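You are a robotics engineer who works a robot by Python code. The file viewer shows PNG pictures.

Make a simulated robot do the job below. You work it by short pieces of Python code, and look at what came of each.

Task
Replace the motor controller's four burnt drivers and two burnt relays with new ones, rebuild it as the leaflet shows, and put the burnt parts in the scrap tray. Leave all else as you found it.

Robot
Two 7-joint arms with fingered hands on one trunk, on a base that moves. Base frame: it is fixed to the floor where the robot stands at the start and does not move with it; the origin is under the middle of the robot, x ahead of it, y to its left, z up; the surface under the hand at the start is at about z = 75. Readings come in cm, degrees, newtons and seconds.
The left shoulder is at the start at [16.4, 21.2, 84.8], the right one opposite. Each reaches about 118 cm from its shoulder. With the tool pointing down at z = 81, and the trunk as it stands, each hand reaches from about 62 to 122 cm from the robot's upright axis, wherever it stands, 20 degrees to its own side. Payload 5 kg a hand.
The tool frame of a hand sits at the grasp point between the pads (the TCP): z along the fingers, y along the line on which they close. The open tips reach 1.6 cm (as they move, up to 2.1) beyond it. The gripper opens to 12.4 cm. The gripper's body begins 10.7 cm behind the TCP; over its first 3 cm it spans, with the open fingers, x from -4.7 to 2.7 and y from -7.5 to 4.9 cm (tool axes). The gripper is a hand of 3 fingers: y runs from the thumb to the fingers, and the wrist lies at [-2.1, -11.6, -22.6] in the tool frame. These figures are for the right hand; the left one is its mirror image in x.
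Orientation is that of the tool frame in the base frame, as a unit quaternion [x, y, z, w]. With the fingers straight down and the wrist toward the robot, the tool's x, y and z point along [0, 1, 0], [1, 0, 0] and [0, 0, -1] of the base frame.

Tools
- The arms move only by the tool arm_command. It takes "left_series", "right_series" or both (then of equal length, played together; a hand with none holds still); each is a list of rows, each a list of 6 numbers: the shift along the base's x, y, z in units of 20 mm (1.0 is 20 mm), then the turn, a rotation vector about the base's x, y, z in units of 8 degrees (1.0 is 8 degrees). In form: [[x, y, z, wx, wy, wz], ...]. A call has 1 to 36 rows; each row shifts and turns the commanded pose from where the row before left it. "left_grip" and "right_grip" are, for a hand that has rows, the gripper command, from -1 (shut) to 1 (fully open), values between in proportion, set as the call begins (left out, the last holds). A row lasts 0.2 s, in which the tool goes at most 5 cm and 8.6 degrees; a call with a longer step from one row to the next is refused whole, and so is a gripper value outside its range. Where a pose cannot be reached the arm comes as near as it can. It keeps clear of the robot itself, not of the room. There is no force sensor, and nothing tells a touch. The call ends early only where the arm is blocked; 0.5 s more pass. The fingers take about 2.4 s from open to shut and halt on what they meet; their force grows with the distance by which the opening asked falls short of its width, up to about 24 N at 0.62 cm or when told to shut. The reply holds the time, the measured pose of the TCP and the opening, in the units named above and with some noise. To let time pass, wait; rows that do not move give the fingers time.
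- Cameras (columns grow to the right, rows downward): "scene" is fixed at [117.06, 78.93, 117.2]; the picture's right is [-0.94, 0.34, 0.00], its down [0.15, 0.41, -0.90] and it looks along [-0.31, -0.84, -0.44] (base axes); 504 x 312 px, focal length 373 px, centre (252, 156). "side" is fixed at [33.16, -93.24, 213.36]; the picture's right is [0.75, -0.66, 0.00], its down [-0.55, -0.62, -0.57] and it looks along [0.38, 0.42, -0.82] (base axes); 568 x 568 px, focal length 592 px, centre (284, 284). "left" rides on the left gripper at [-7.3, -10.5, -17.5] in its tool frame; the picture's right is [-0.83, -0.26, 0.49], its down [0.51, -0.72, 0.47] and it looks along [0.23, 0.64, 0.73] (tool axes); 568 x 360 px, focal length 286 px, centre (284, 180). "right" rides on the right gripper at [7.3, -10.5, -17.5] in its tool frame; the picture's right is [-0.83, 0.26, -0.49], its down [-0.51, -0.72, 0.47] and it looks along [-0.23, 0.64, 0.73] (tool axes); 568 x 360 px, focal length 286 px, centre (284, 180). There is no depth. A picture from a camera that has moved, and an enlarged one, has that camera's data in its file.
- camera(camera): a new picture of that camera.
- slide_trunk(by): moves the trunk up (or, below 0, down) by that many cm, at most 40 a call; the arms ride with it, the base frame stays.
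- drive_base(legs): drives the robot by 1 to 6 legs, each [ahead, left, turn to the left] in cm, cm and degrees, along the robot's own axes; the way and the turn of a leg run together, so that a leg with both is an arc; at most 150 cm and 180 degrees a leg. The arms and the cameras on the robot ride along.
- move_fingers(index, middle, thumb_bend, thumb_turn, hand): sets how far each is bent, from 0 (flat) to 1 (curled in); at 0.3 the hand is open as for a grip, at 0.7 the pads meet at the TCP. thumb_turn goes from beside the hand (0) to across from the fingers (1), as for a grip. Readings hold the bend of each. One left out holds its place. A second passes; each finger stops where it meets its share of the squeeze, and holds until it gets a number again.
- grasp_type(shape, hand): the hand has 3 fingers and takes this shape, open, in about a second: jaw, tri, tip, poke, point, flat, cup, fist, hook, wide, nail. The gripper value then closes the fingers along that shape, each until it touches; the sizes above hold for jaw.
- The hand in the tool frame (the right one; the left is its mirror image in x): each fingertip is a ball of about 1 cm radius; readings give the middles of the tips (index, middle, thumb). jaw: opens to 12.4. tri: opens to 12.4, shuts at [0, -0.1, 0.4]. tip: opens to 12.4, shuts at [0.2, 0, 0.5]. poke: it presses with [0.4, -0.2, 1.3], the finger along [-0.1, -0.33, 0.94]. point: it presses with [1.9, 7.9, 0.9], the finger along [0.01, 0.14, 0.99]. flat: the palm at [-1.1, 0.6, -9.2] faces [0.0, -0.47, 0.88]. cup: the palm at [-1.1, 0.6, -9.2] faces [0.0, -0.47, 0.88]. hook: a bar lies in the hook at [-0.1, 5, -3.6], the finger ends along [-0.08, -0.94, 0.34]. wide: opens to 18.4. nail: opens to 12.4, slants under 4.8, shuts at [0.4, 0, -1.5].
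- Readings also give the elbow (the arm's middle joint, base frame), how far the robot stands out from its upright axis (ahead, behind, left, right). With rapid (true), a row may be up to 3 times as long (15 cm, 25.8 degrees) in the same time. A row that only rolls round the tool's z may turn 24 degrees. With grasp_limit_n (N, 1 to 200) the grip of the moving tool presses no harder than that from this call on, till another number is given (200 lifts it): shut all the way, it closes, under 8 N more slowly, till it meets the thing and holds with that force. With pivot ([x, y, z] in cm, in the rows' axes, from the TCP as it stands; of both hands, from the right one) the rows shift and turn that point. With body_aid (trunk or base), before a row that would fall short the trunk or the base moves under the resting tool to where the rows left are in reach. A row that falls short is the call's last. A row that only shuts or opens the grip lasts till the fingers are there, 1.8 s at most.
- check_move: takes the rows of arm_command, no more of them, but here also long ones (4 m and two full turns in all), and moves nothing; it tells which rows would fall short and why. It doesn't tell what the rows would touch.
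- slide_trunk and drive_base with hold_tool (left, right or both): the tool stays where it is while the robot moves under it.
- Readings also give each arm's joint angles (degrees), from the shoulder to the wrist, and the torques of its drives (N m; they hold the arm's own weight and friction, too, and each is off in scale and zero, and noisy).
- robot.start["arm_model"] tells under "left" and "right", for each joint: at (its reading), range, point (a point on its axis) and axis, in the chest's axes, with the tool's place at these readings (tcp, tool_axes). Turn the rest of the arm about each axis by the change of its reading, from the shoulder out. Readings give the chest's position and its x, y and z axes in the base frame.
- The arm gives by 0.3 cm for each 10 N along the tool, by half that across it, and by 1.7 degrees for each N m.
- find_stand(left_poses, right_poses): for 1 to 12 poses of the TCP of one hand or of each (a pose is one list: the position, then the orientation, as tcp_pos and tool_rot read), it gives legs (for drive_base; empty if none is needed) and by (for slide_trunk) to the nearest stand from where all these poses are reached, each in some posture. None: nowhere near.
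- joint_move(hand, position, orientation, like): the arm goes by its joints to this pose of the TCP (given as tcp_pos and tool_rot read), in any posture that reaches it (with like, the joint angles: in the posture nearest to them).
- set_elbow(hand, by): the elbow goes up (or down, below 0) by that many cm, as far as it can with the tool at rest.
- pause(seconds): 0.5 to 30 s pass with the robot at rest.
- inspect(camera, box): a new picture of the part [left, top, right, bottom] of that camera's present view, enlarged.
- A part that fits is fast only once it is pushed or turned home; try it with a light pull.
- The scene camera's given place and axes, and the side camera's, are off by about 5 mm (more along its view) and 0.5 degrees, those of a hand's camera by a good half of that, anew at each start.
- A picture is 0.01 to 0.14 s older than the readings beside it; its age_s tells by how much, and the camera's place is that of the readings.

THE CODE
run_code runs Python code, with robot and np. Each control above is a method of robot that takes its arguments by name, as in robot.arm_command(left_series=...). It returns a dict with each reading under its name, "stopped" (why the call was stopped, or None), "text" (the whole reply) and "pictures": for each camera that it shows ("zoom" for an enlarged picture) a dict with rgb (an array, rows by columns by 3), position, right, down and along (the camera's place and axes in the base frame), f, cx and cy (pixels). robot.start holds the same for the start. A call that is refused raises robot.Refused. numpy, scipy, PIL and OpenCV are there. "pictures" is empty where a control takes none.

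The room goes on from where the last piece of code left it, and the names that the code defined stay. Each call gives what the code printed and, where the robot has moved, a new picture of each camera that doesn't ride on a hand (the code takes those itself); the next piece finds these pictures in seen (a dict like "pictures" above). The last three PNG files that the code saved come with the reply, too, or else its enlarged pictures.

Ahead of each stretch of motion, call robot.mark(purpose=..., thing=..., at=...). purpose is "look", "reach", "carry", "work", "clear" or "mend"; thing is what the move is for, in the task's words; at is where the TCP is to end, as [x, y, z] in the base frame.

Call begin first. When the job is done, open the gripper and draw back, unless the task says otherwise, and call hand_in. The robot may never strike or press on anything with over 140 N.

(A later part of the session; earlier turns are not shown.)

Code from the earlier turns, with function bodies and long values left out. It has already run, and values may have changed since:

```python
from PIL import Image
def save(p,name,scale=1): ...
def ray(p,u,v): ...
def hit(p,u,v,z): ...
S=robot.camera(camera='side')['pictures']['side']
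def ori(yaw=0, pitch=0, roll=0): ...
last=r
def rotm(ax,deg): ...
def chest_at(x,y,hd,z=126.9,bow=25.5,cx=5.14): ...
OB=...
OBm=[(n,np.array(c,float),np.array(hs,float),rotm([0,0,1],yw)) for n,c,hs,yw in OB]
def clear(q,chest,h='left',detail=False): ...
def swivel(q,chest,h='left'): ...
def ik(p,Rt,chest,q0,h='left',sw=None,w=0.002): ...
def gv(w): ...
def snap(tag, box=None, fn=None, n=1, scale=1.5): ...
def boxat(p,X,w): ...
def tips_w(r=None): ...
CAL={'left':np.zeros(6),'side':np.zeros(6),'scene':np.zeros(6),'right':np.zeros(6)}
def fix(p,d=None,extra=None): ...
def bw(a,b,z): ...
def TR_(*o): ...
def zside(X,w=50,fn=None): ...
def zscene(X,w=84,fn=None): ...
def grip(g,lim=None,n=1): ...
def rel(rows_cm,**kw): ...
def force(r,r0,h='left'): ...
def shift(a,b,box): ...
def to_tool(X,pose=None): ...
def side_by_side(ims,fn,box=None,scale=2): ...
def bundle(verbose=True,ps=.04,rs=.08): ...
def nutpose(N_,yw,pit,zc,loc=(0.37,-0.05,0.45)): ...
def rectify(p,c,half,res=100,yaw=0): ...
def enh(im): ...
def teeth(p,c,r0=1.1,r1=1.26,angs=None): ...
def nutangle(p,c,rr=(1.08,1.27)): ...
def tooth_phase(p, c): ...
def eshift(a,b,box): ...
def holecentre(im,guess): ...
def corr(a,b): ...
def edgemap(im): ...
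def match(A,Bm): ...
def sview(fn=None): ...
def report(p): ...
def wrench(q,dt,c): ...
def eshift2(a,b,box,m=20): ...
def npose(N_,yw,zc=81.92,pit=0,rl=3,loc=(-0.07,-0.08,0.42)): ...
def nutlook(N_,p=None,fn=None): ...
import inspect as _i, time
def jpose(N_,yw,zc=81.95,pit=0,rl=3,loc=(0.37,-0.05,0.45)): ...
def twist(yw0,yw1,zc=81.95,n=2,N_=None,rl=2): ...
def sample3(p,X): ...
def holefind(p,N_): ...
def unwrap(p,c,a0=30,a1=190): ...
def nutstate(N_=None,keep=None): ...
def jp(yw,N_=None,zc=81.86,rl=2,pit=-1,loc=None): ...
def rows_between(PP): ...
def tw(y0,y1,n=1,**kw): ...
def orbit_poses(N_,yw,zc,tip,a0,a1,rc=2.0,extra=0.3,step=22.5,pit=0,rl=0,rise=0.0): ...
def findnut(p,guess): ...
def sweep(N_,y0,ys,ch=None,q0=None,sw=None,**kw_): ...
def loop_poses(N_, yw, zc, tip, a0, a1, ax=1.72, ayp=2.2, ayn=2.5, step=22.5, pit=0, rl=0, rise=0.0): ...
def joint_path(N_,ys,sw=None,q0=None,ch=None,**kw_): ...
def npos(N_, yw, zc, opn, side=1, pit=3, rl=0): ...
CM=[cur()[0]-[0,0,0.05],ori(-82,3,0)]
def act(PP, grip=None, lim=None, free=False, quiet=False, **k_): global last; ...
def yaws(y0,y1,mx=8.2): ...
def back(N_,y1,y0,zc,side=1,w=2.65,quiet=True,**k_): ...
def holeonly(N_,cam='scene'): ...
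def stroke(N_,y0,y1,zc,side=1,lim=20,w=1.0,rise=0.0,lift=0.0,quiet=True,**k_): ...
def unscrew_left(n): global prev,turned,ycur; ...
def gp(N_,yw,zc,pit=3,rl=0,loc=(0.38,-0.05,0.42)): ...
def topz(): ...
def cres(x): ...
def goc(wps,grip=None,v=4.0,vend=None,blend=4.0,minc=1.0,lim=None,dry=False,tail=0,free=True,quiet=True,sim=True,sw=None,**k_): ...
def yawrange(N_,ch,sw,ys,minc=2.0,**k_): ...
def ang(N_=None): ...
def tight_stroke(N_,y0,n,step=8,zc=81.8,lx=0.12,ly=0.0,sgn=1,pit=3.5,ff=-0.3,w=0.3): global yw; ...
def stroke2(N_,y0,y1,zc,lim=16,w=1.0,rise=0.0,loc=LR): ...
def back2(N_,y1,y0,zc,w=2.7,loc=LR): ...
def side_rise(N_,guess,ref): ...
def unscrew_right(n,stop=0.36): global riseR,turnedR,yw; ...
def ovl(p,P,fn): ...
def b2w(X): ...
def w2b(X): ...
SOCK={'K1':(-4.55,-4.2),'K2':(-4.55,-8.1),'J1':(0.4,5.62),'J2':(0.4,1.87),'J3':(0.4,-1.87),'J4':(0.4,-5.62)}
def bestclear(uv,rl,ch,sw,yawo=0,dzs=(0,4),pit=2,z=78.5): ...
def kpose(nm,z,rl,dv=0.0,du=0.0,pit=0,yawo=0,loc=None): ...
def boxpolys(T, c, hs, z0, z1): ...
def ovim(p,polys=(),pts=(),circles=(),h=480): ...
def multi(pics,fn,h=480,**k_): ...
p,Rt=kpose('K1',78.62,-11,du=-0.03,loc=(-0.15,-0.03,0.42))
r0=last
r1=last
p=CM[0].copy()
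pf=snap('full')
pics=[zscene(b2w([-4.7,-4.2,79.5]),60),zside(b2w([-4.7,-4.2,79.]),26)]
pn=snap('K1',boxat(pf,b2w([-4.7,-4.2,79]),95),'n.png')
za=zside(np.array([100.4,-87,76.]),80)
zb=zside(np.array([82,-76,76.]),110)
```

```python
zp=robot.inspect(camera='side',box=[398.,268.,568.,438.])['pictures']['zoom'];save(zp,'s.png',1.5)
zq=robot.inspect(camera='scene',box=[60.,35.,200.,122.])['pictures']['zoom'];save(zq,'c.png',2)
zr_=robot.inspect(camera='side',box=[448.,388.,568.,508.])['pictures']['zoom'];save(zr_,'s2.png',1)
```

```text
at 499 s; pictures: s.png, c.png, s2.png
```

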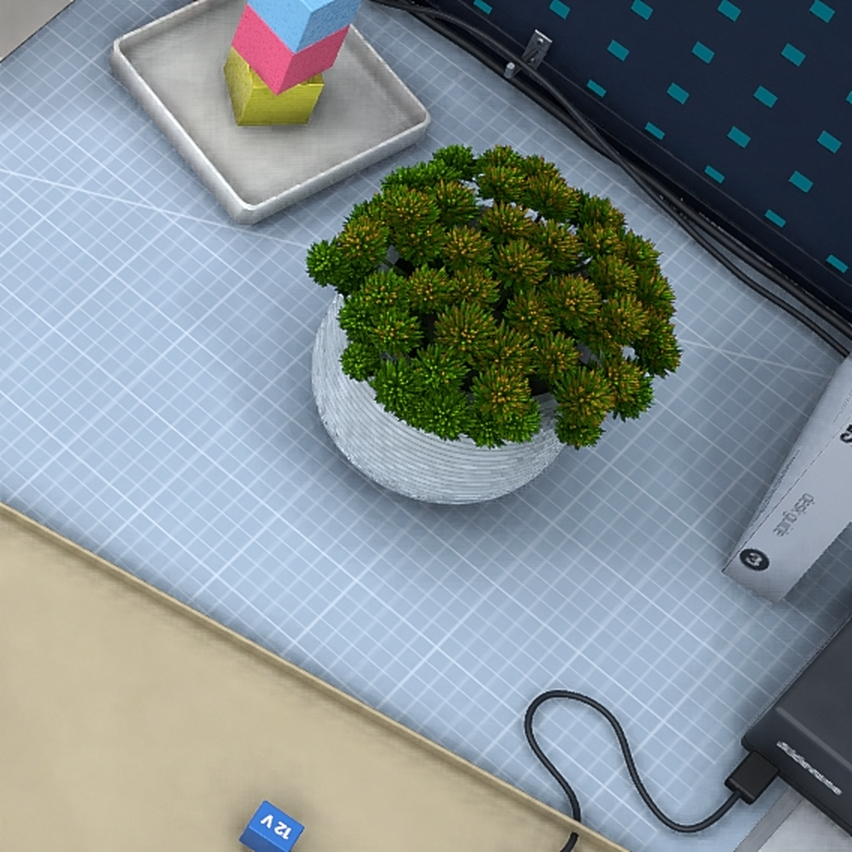

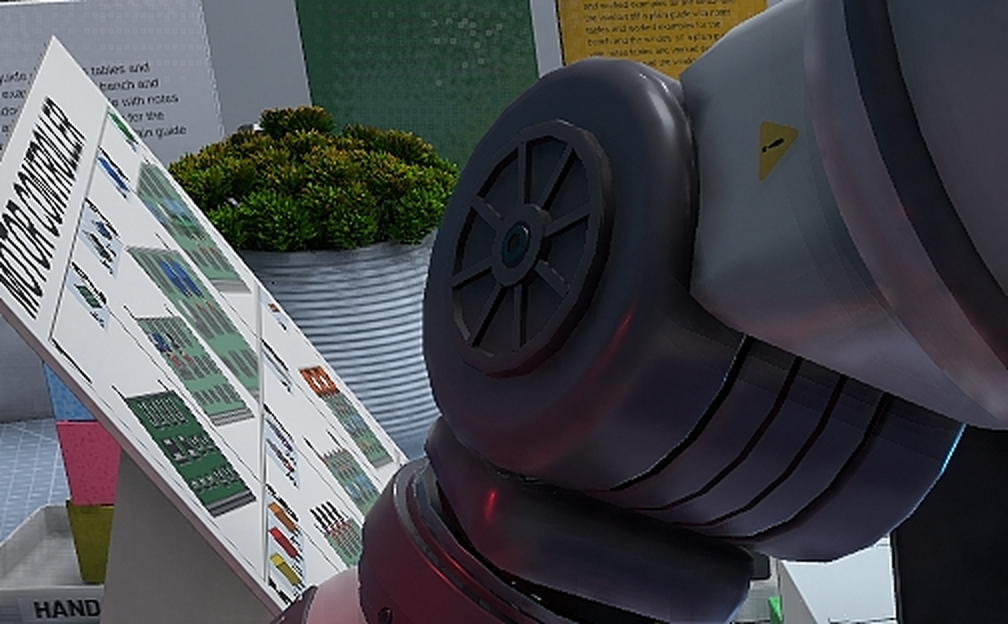

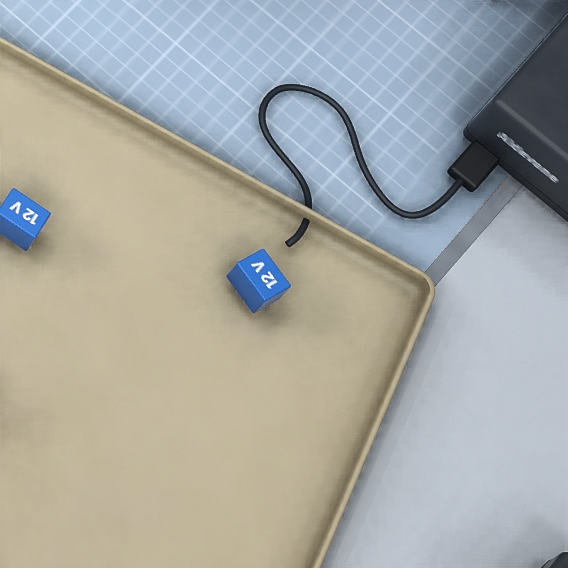

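```python
print('plant top',TR_((zp,510/1.5,270/1.5),(zq,310/2,135/2)))
for z in (86,88,90):print(z,[hit(fix(zp),u/1.5,v/1.5,z).round(1) for u,v in ((310,262),(345,365),(470,440),(590,445),(680,350))])
print('book base',hit(fix(zp),724/1.5,572/1.5,75).round(1),hit(fix(zp),780/1.5,600/1.5,75).round(1),'box',hit(fix(zp),745/1.5,735/1.5,78).round(1))
print('scene rays at y=-70',[ (ray(fix(zq),u/2,v/2)[0]+ray(fix(zq),u/2,v/2)[1]*((-70-79)/ray(fix(zq),u/2,v/2)[1][1])).round(1) for u,v in ((170,170),(460,175),(300,108),(340,245))])
print(OBm[0])
```

```text
plant top (array([119.941, -73.168,  91.88 ]), [0.36, 0.36])
86 [array([116.6, -65.3,  86. ]), array([113.2, -70.1,  86. ]), array([114.4, -76.7,  86. ]), array([118.5, -80.7,  86. ]), array([126.2, -80.5,  86. ])]
88 [array([115.3, -65.7,  88. ]), array([112. , -70.5,  88. ]), array([113.2, -77. ,  88. ]), array([117.2, -80.9,  88. ]), array([124.7, -80.7,  88. ])]
90 [array([114. , -66.1,  90. ]), array([110.7, -70.9,  90. ]), array([111.9, -77.3,  90. ]), array([115.9, -81.1,  90. ]), array([123.3, -80.9,  90. ])]
book base [125.  -88.5  75. ] [125.8 -91.3  75. ] box [116.5 -94.3  78. ]
scene rays at y=-70 [array([127. , -69.8,  91.3]), array([113.2, -69.8,  90.2]), array([120.4, -69.8,  94. ]), array([119.6, -69.8,  87. ])]
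('monitor', array([79.9, 14.9, 98.5]), array([27.3,  0.6, 16.5]), array([[ 0.998, -0.068,  0.   ],
       [ 0.068,  0.998,  0.   ],
       [ 0.   ,  0.   ,  1.   ]]))
at 499 s; pictures: none, as the robot has not moved
```

```python
OB[:]=[o for o in OB if o[0] not in('plant','gbook','bbox','redbox','mug')]+[('plant',[119.5,-73,84.3],[8.5,8.5,9.3],0),('gbook',[132,-90,88],[8,3.5,13],0),('bbox',[122,-101,77],[6,7,2.5],0),('redbox',[109,57,79],[7.5,11,4.5],0),('mug',[121,79,81],[7.5,4.6,6],0)]
OBm[:]=[(n,np.array(c,float),np.array(h,float),rotm([0,0,1],a)) for n,c,h,a in OB]
TG={'scrap':([65.5,-11,78.5],None,0),'A':([97.1,-81.9,77.6],190,-11),'B':([103.7,-91.9,77.6],166,-20),'red1':([84.2,-64.7,77.6],10,0),'pur1':([83.2,-74.4,77.6],117,0),'pur2':([88.1,-86,77.6],-66,0),'red2':([76.6,-79.5,77.6],137,0)}
def track(q,ch,Pfrom,Pto,y0,y1,r0_,r1_,n=14,sw=None):
    worst=(99,);emax=0
    for t in np.linspace(0,1,n)[1:]:
        q,e=ik(np.array(Pfrom)*(1-t)+np.array(Pto)*t,ori(y0*(1-t)+y1*t,0,r0_*(1-t)+r1_*t),ch,q,'left',sw=sw);worst=min(worst,clear(q,ch,'left',True)[0]);emax=max(emax,e)
    return q,worst,round(emax,1)
t0=time.time()
for st in ((33,-65,-15),(33,-55,-18),(33,-50,-30)):
    ch=chest_at(*st);print(st)
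    q0,e=ik(np.array([100,st[1]+10,100.]),ori(-10),ch,np.array([120,55,-115,100,53,-40,65.]),'left',sw=30)
    for nm,(X,y_,rl) in TG.items():
        for yy in ([y_,y_-360] if y_ is not None and y_>100 else [y_] if y_ is not None else [0,30,60,90]):
            q,w,e=track(q0,ch,[100,st[1]+10,100],np.array(X)+[0,0,14],-10,yy,0,rl,n=12);q,w2,e2=track(q,ch,np.array(X)+[0,0,14],X,yy,yy,rl,rl,n=3)
            print('  ',nm,yy,q.round(0),'sw %.0f'%swivel(q,ch,'left'),min(w,w2),max(e,e2))
print(time.time()-t0)
```

```text
(33, -65, -15)
   scrap 0 [ 112.  144. -129.  130.   50.  -21.   19.] sw 26 (5.2, 'monitor', 'elbow') 3.1
   scrap 30 [  84.  126. -125.  136.  -11.  -40.  119.] sw 54 (6.1, 'monitor', 'elbow') 5.2
   scrap 60 [  51.  114. -100.  140.    3.  -63.  154.] sw 68 (6.5, 'monitor', 'elbow') 6.6
   scrap 90 [  76.  111. -110.  139.   29.  -78.  158.] sw 47 (7.4, 'monitor', 'elbow') 6.3
   A 190 [  94.   -8. -147.    2.  154. -115.  172.] sw -126 (-4.7, 'plant', 'fore5') 31.8
   A -170 [ 108.   14. -113.   68.  127.  -84. -107.] sw 17 (1.7, 'plant', 'wrist') 0.0
   B 166 [  98.  -20. -147.    2.  134. -115.  172.] sw -129 (-1.7, 'gbook', 'cam') 21.0
   B -194 [  99.  -21. -119.    9.  115. -111. -142.] sw 6 (6.1, 'plant', 'thumb') 0.6
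   red1 10 [ 120.   32. -139.  135.   31.  -85.  146.] sw 30 (7.3, 'desk', 'hand') 0.4
   pur1 117 [ 131.    2. -147.   92.  138.  -72.  172.] sw 55 (5.5, 'plant', 'cam') 11.7
   pur1 -243 [ 114.   16. -121.  103.  104.  -89. -145.] sw 21 (7.3, 'desk', 'hand') 0.0
   pur2 -66 [ 121.   24. -132.  115.   27.  -33.   80.] sw 30 (7.3, 'desk', 'hand') 0.0
   red2 137 [ 130.    1. -147.   94.  156.  -65.  172.] sw 55 (7.4, 'desk', 'hand') 17.0
   red2 -223 [ 113.   13. -120.  103.  113.  -80. -126.] sw 19 (7.3, 'desk', 'hand') 0.0
(33, -55, -18)
   scrap 0 [  58.  118. -115.  140.  -44.  -40.  134.] sw 77 (-1.3, 'monitor', 'elbow') 6.4
   scrap 30 [ 21. 110. -85. 144. -26. -66. 157.] sw 90 (0.9, 'monitor', 'elbow') 9.2
   scrap 60 [ 14. 106. -69. 144.   3. -74. 169.] sw 76 (2.2, 'monitor', 'elbow') 10.9
   scrap 90 [  64.  101. -101.  144.   32.  -87.  172.] sw 46 (2.9, 'monitor', 'elbow') 9.4
   A 190 [  95.  -11. -147.    2.  157. -115.  172.] sw -127 (-4.6, 'plant', 'wrist') 32.0
   A -170 [ 106.    6. -111.   56.  128.  -86. -106.] sw 15 (1.7, 'plant', 'wrist') 0.0
   B 166 [  99.  -22. -147.    2.  137. -112.  172.] sw -129 (1.3, 'gbook', 'cam') 22.6
   B -194 [ 100.  -23. -122.    9.  120. -107. -138.] sw -52 (5.5, 'plant', 'thumb') 4.8
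   red1 10 [ 120.   21. -135.  129.   41.  -86.  151.] sw 29 (7.3, 'desk', 'hand') 0.0
   pur1 117 [ 129.   -5. -147.   84.  145.  -74.  172.] sw 57 (6.5, 'plant', 'cam') 11.2
   pur1 -243 [ 113.    9. -119.   93.  108.  -90. -145.] sw 20 (7.3, 'desk', 'hand') 0.0
   pur2 -66 [ 120.   17. -130.  108.   33.  -34.   81.] sw 30 (7.3, 'desk', 'hand') 0.0
   red2 137 [ 130.   -5. -147.   88.  163.  -64.  172.] sw 57 (7.7, 'desk', 'hand') 16.8
   red2 -223 [ 111.    5. -117.   92.  117.  -83. -126.] sw 17 (7.3, 'desk', 'hand') 0.0
(33, -50, -30)
   scrap 0 [  52.  115. -126.  143.  -53.  -57.  147.] sw 99 (5.2, 'monitor', 'fore23') 8.3
   scrap 30 [  34.  106. -110.  144.  -33.  -74.  167.] sw 107 (6.3, 'desk', 'hand') 11.2
   scrap 60 [  62.  105. -123.  144.   -3.  -77.  172.] sw 84 (4.1, 'desk', 'hand') 13.4
   scrap 90 [ 103.  111. -142.  144.   30.  -91.  172.] sw 44 (1.9, 'monitor', 'fore36') 12.1
   A 190 [-62. 147.  39.  80. 164. -53. 172.] sw 44 (-2.8, 'plant', 'wrist') 36.4
   A -170 [-66. 147.  65.  85. -51.  65.  80.] sw 20 (5.6, 'plant', 'wrist') 9.9
   B 166 [-59. 147.  40.  80. 164. -50. 172.] sw 43 (-3.2, 'plant', 'hand') 38.4
   B -194 [ -66.  147.   70.   85.  116.  -73. -112.] sw 15 (5.2, 'plant', 'thumb') 23.1
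   red1 10 [-66. 147.  51. 130.  41. -93. 150.] sw 21 (7.4, 'desk', 'hand') 0.3
   pur1 117 [-59. 147.  50.  95. 125. -73. 172.] sw 31 (1.5, 'plant', 'cam') 20.1
   pur1 -243 [-66. 147.  65. 108. -76.  83.  38.] sw 16 (9.7, 'desk', 'hand') 9.1
   pur2 -66 [-66. 147.  59. 111.  34. -39.  74.] sw 20 (8.4, 'desk', 'hand') 2.2
   red2 137 [-53. 147.  35. 105. 154. -47. 172.] sw 43 (4.9, 'desk', 'hand') 25.3
   red2 -223 [-66. 147.  65. 111. -68.  70.  56.] sw 15 (10.6, 'desk', 'hand') 11.9
40.2986261844635
at 499 s; pictures: none, as the robot has not moved
```

```python
a=robot.inspect(camera='side',box=[0.,300.,330.,568.])['pictures']['zoom'];print(a['rgb'].shape);
base=[[np.array([x+33*np.cos(t),y+33*np.sin(t),8]) for t in np.linspace(0,6.28,40)] for x,y in ((32,5.9),(33,-70))]
Image.fromarray(ovim(a,polys=base,h=900)).save('s.png')
Image.fromarray(ovim(S,polys=base,h=900)).save('s0.png')
pr=robot.camera(camera='right')['pictures']['right'];save(pr,'r.png',1.5)
```

```text
(568, 568, 3)
at 499 s; pictures: s.png, s0.png, r.png
```

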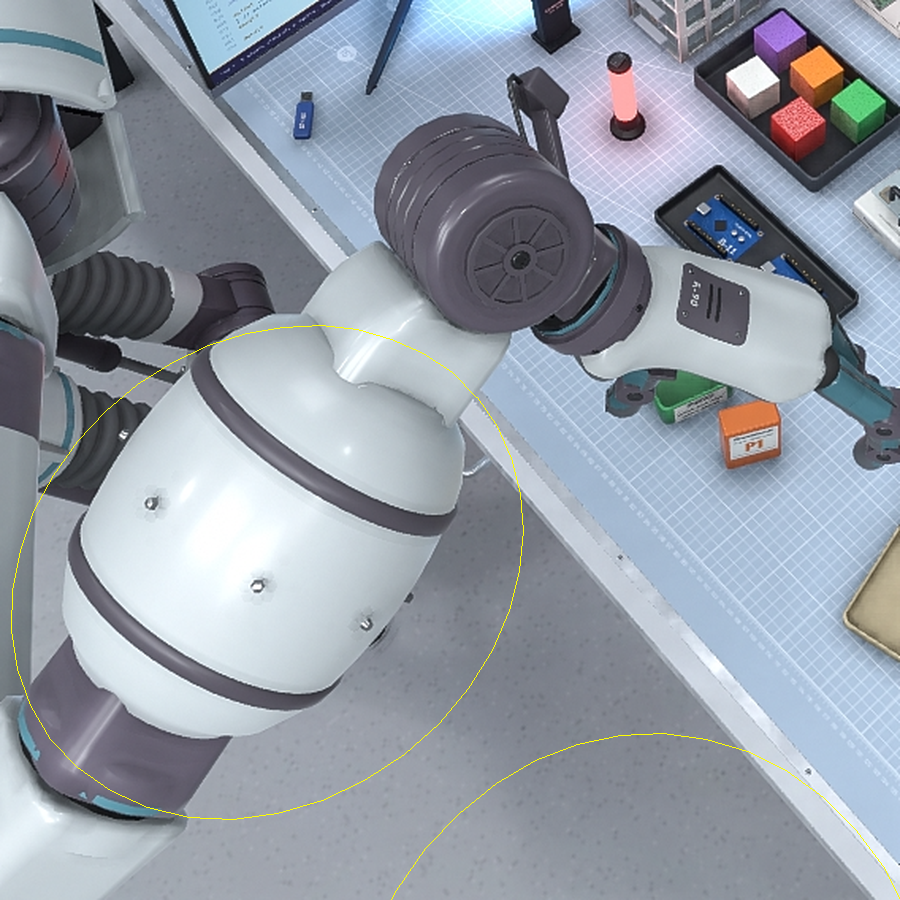

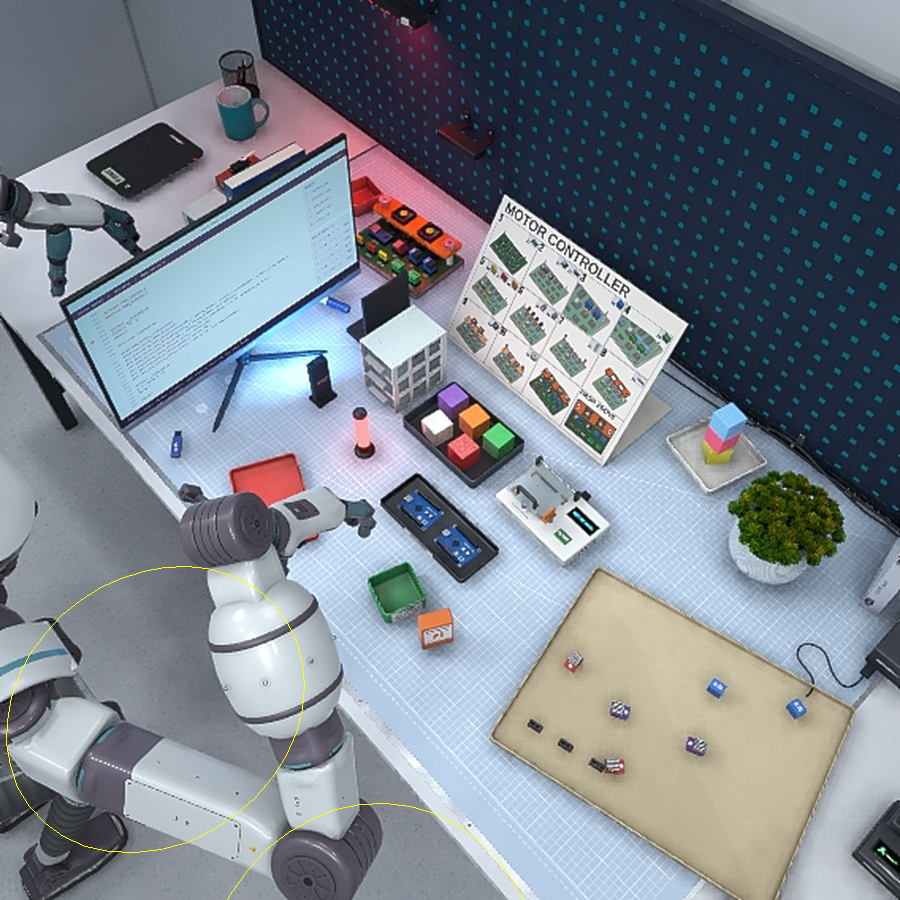

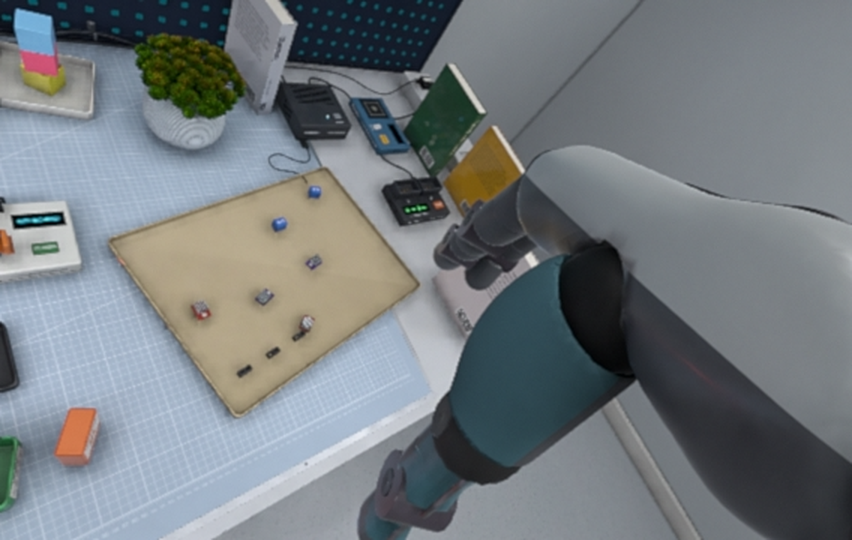

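```python
S2=robot.camera(camera='side')['pictures']['side'];save(S2,'s.png',2)
C2=robot.camera(camera='scene')['pictures']['scene'];save(C2,'c.png',2.5)
p=snap('k1held',fn='l.png',scale=2)
```

```text
at 499 s; pictures: s.png, c.png, l.png
```

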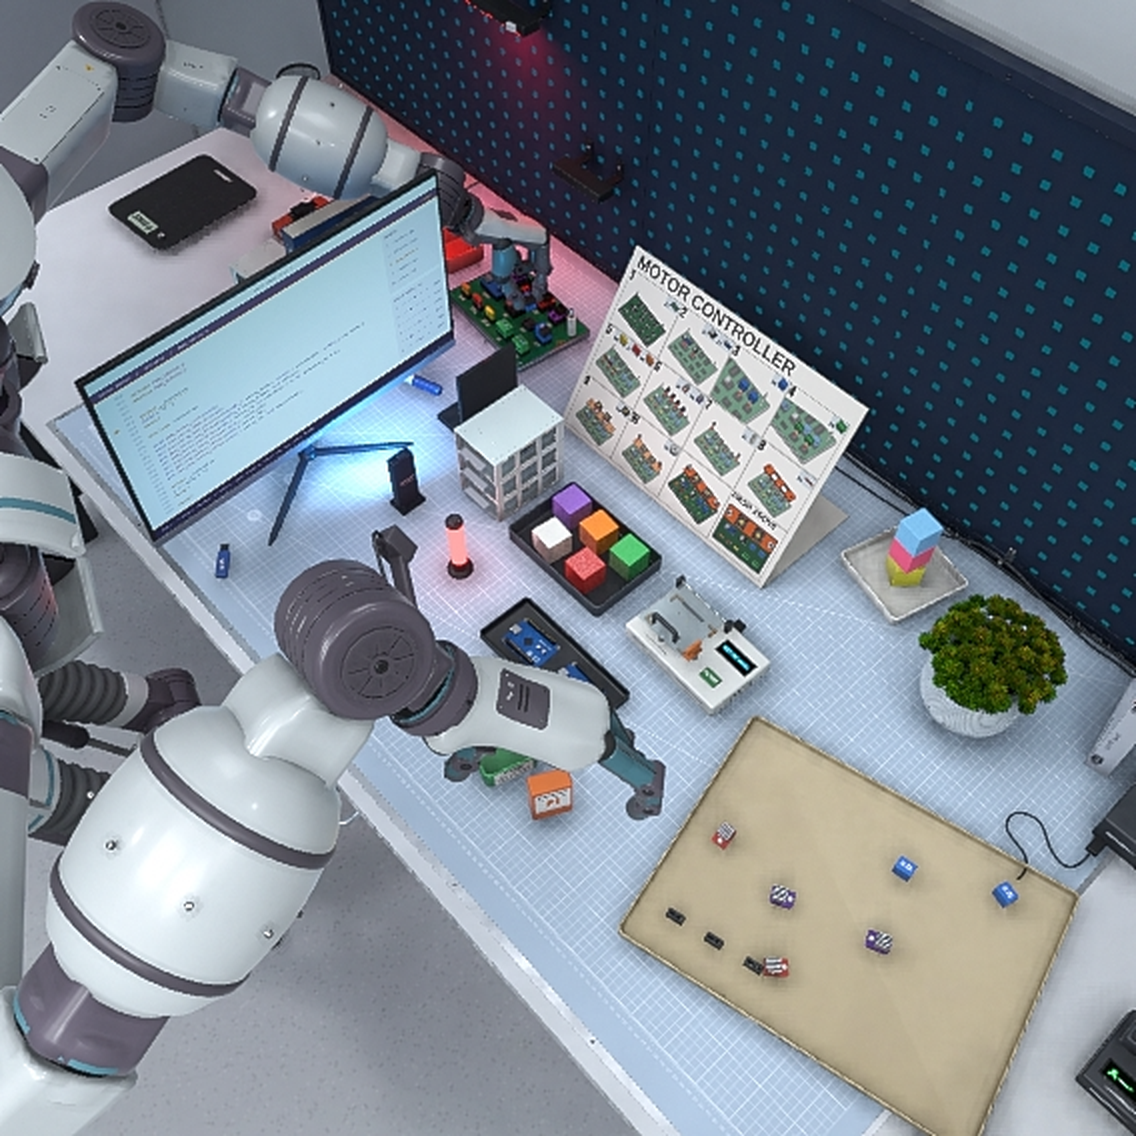

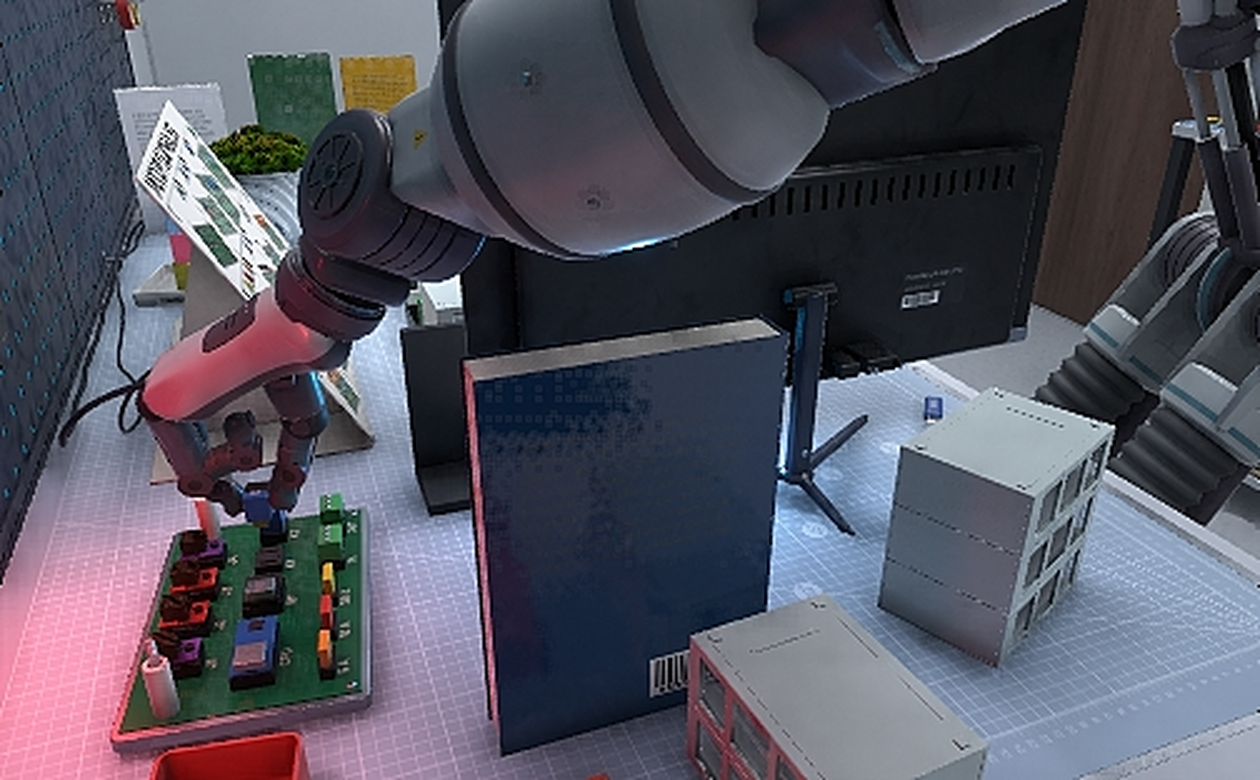

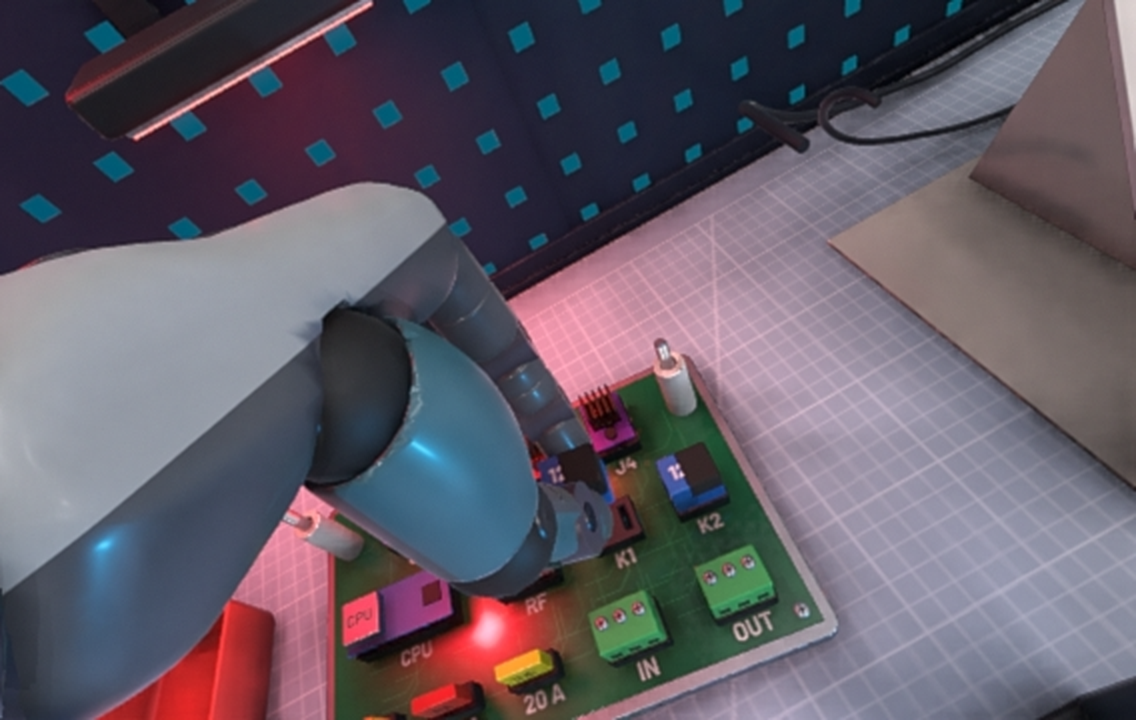

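```python
pr=robot.camera(camera='right')['pictures']['right'];save(pr,'r.png',2)
save(robot.start['pictures']['side'],'s0.png',2.5)
```

```text
at 499 s; pictures: r.png, s0.png
```

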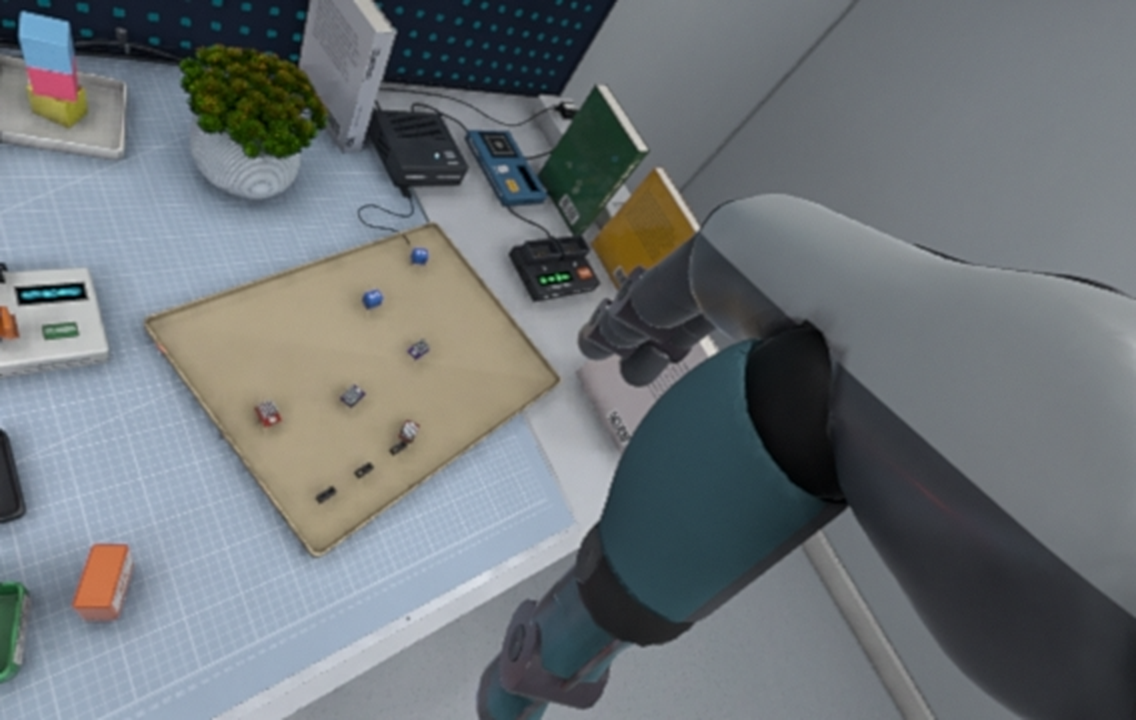

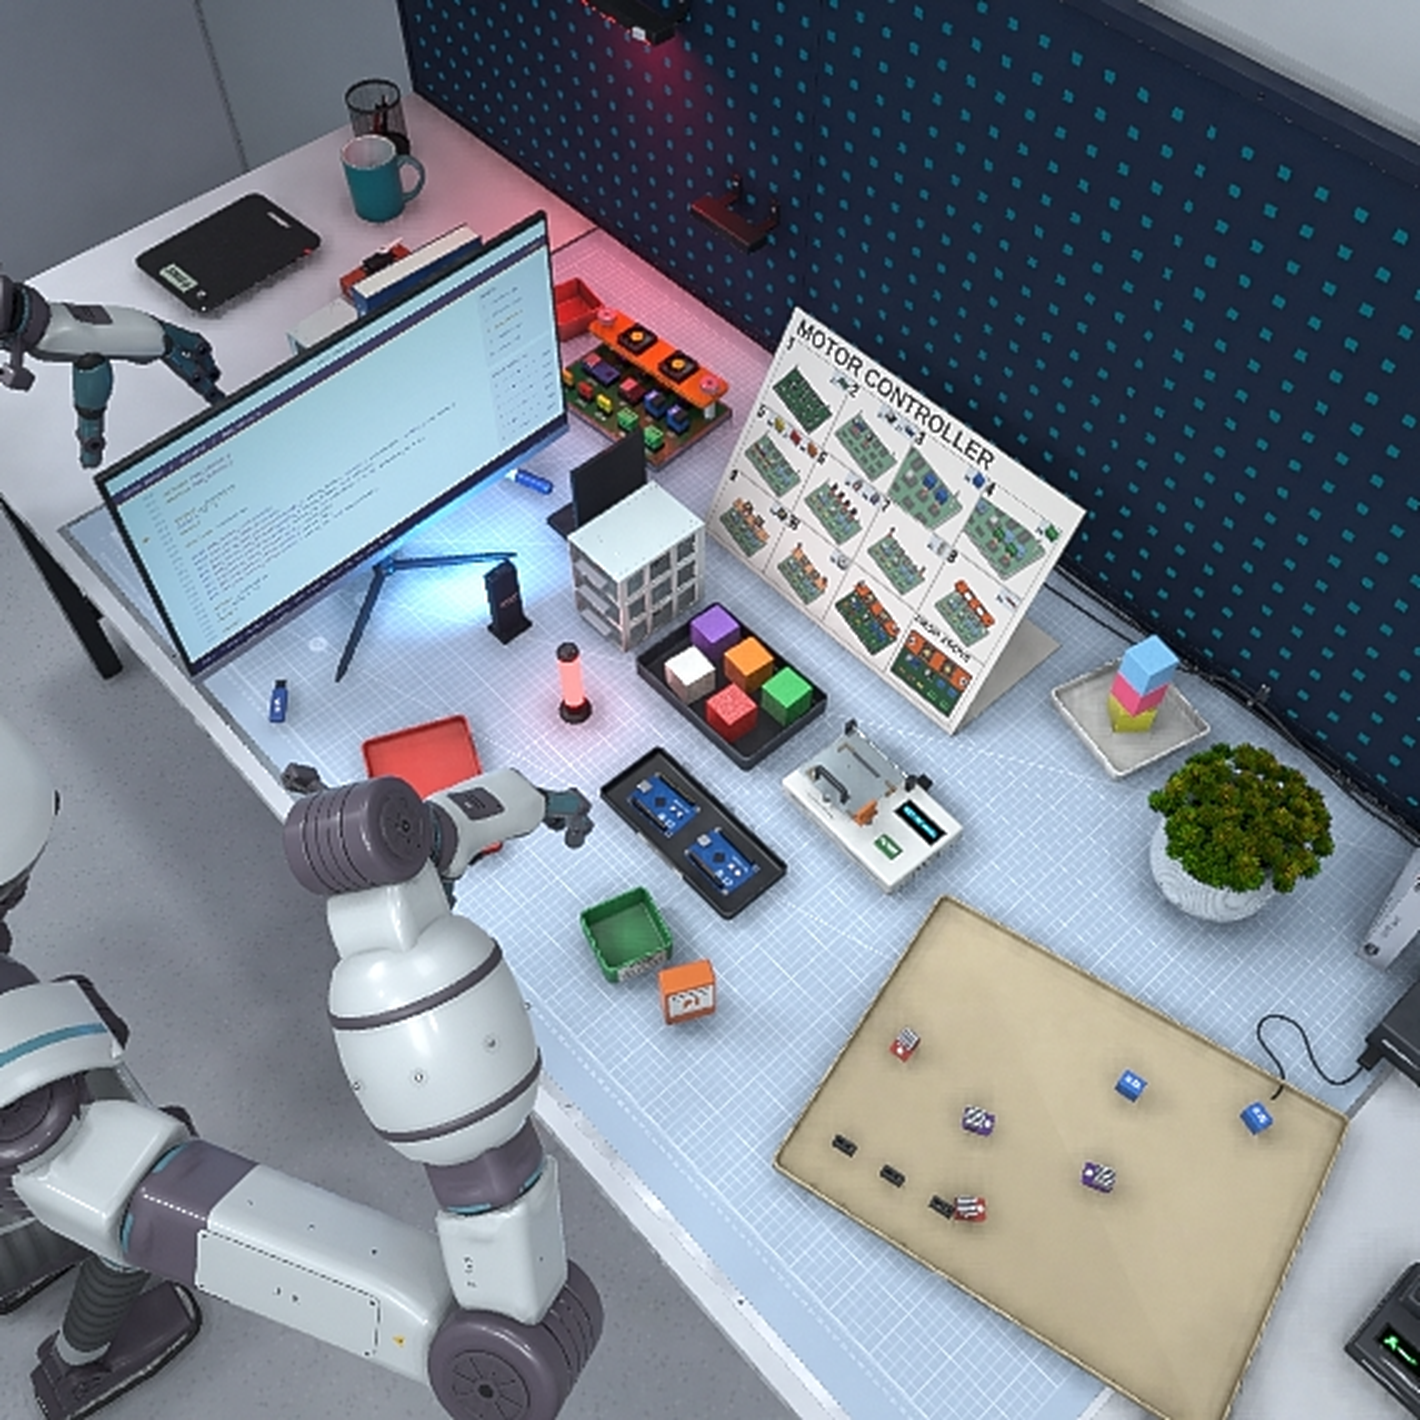

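```python
p=robot.inspect(camera='side',box=[225,350,305,430])['pictures']['zoom'];save(p,'a.png',1.5)
p=robot.inspect(camera='side',box=[280,120,440,300])['pictures']['zoom'];save(p,'b.png',2)
```

```text
at 499 s; pictures: a.png, b.png
```

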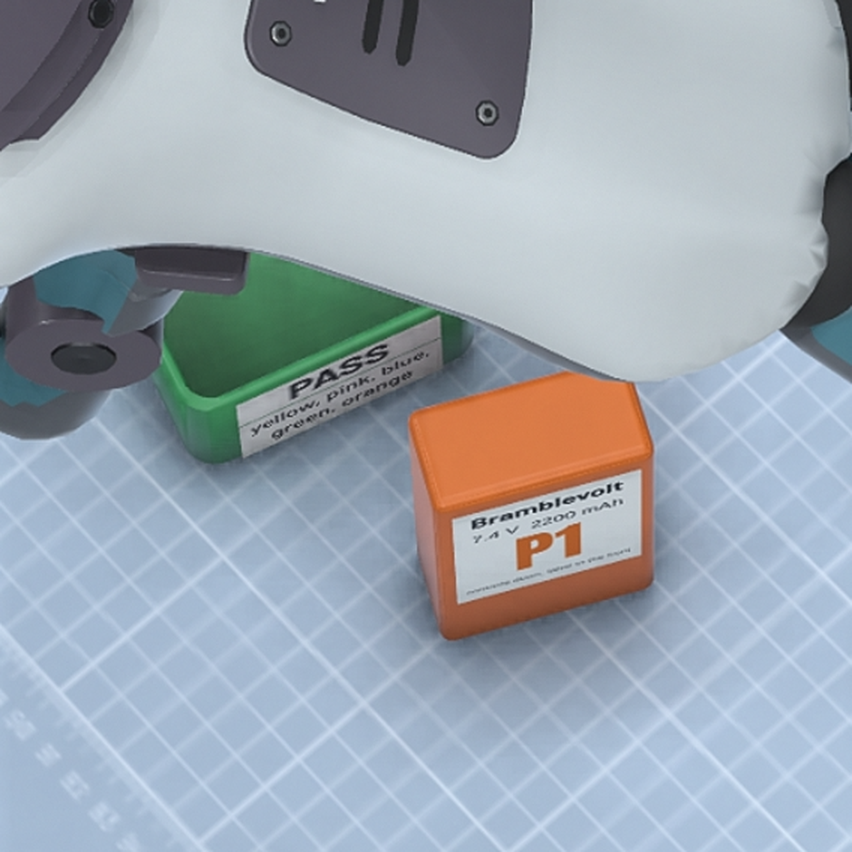

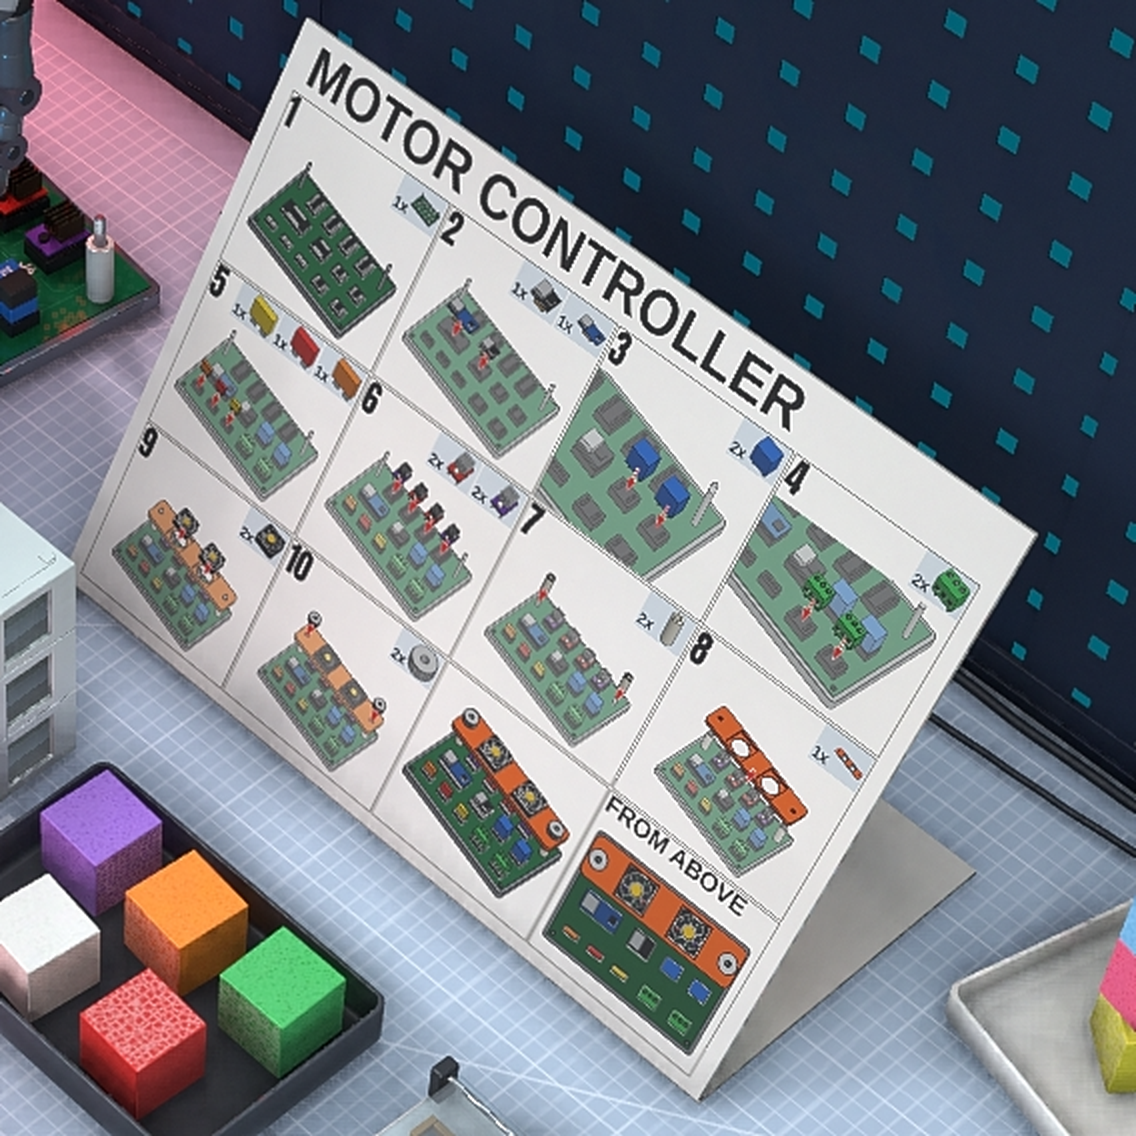

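```python
q_=fix(pr) if 'right' in CAL else pr
for uv,z in [((815/2,545/2),8),((930/2,715/2),8),((800/2,555/2),0),((900/2,715/2),0),((555/2,95/2),75),((700/2,345/2),75),((560/2,565/2),75),((220/2,718/2),75),((565/2,95/2),75),((690/2,165/2),0),((860/2,0),0)]:
    print(uv,z,hit(q_,uv[0],uv[1],z).round(1))
print(pr['position'],pr['along'])
p=robot.inspect(camera='right',box=[200,0,568,233])['pictures']['zoom'];save(p,'a.png',2)
p=robot.inspect(camera='right',box=[280,178,568,360])['pictures']['zoom'];save(p,'b.png',2)
```

```text
(407.5, 272.5) 8 [  13.6 -233.     8. ]
(465.0, 357.5) 8 [ -49.8 -239.3    8. ]
(400.0, 277.5) 0 [  11.8 -232.8    0. ]
(450.0, 357.5) 0 [ -47.4 -235.7    0. ]
(277.5, 47.5) 75 [ 147.2 -146.9   75. ]
(350.0, 172.5) 75 [  77.1 -145.3   75. ]
(280.0, 282.5) 75 [ 52.9 -93.3  75. ]
(110.0, 359.0) 75 [ 55.8 -53.3  75. ]
(282.5, 47.5) 75 [ 147.7 -150.4   75. ]
(345.0, 82.5) 0 [ 201.2 -322.3    0. ]
(430.0, 0) 0 [ 529.6 -991.4    0. ]
[ 55.93 -50.55 145.66] [ 0.258 -0.632 -0.731]
at 499 s; pictures: a.png, b.png
```

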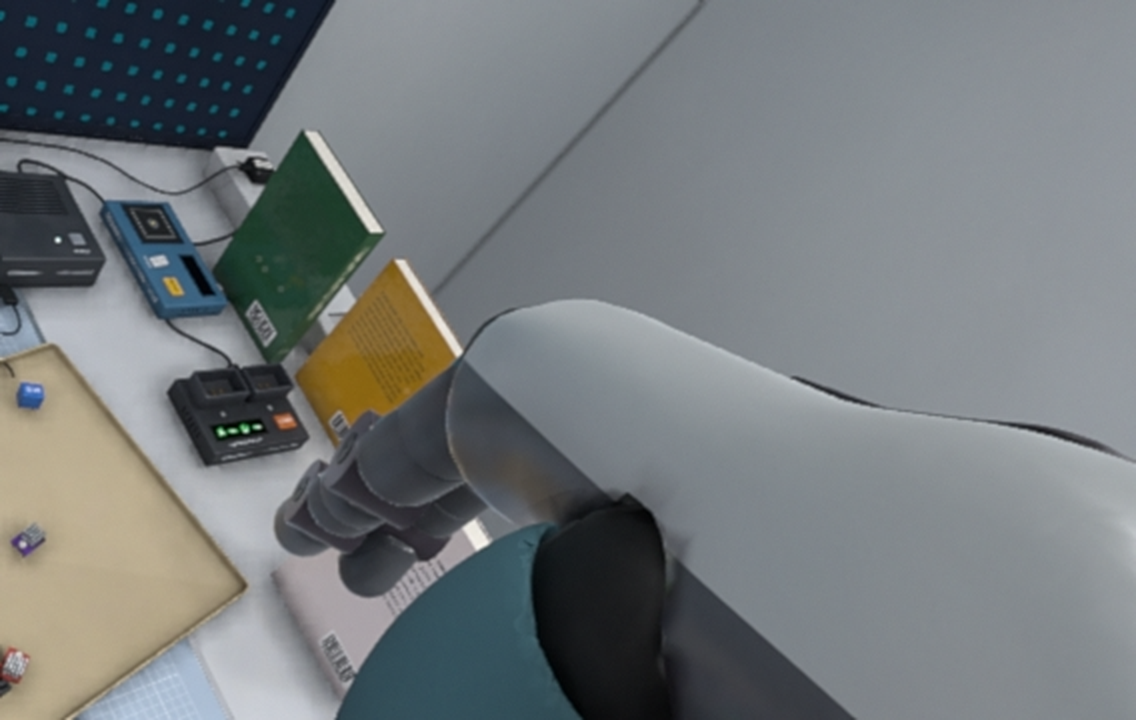

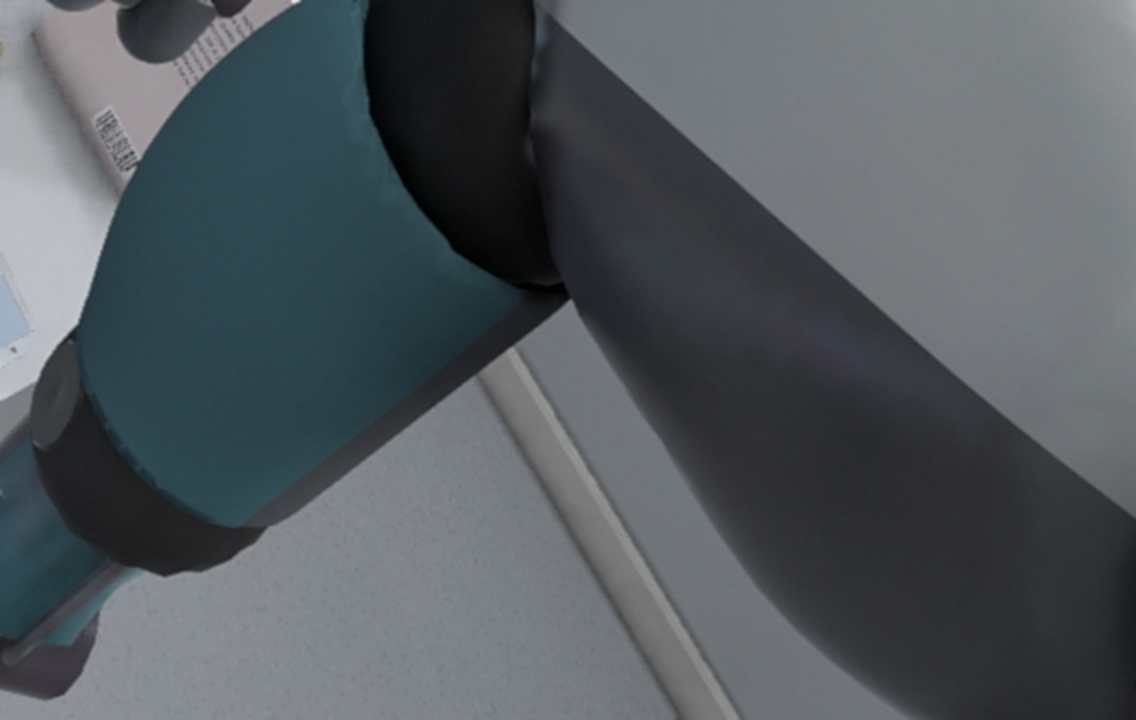

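```python
SPZ={}
for k in ['A','B','red1','pur1','pur2','red2']:
    SPZ[k]=zside(TG[k][0],w=40)
ims=[np.asarray(SPZ[k]['rgb']) for k in SPZ]
Image.fromarray(np.vstack([np.hstack(ims[:3]),np.hstack(ims[3:])])).save('a.png');print(ims[0].shape)
print(CAL)
```

```text
(568, 568, 3)
{'left': array([-0.019,  0.239,  0.007,  0.384, -0.07 ,  0.203]), 'side': array([ 0.128,  0.011, -0.593, -0.002, -0.155,  0.12 ]), 'scene': array([-0.012,  0.07 , -0.336,  0.648,  0.15 ,  0.012]), 'right': array([0., 0., 0., 0., 0., 0.])}
at 499 s; pictures: a.png
```

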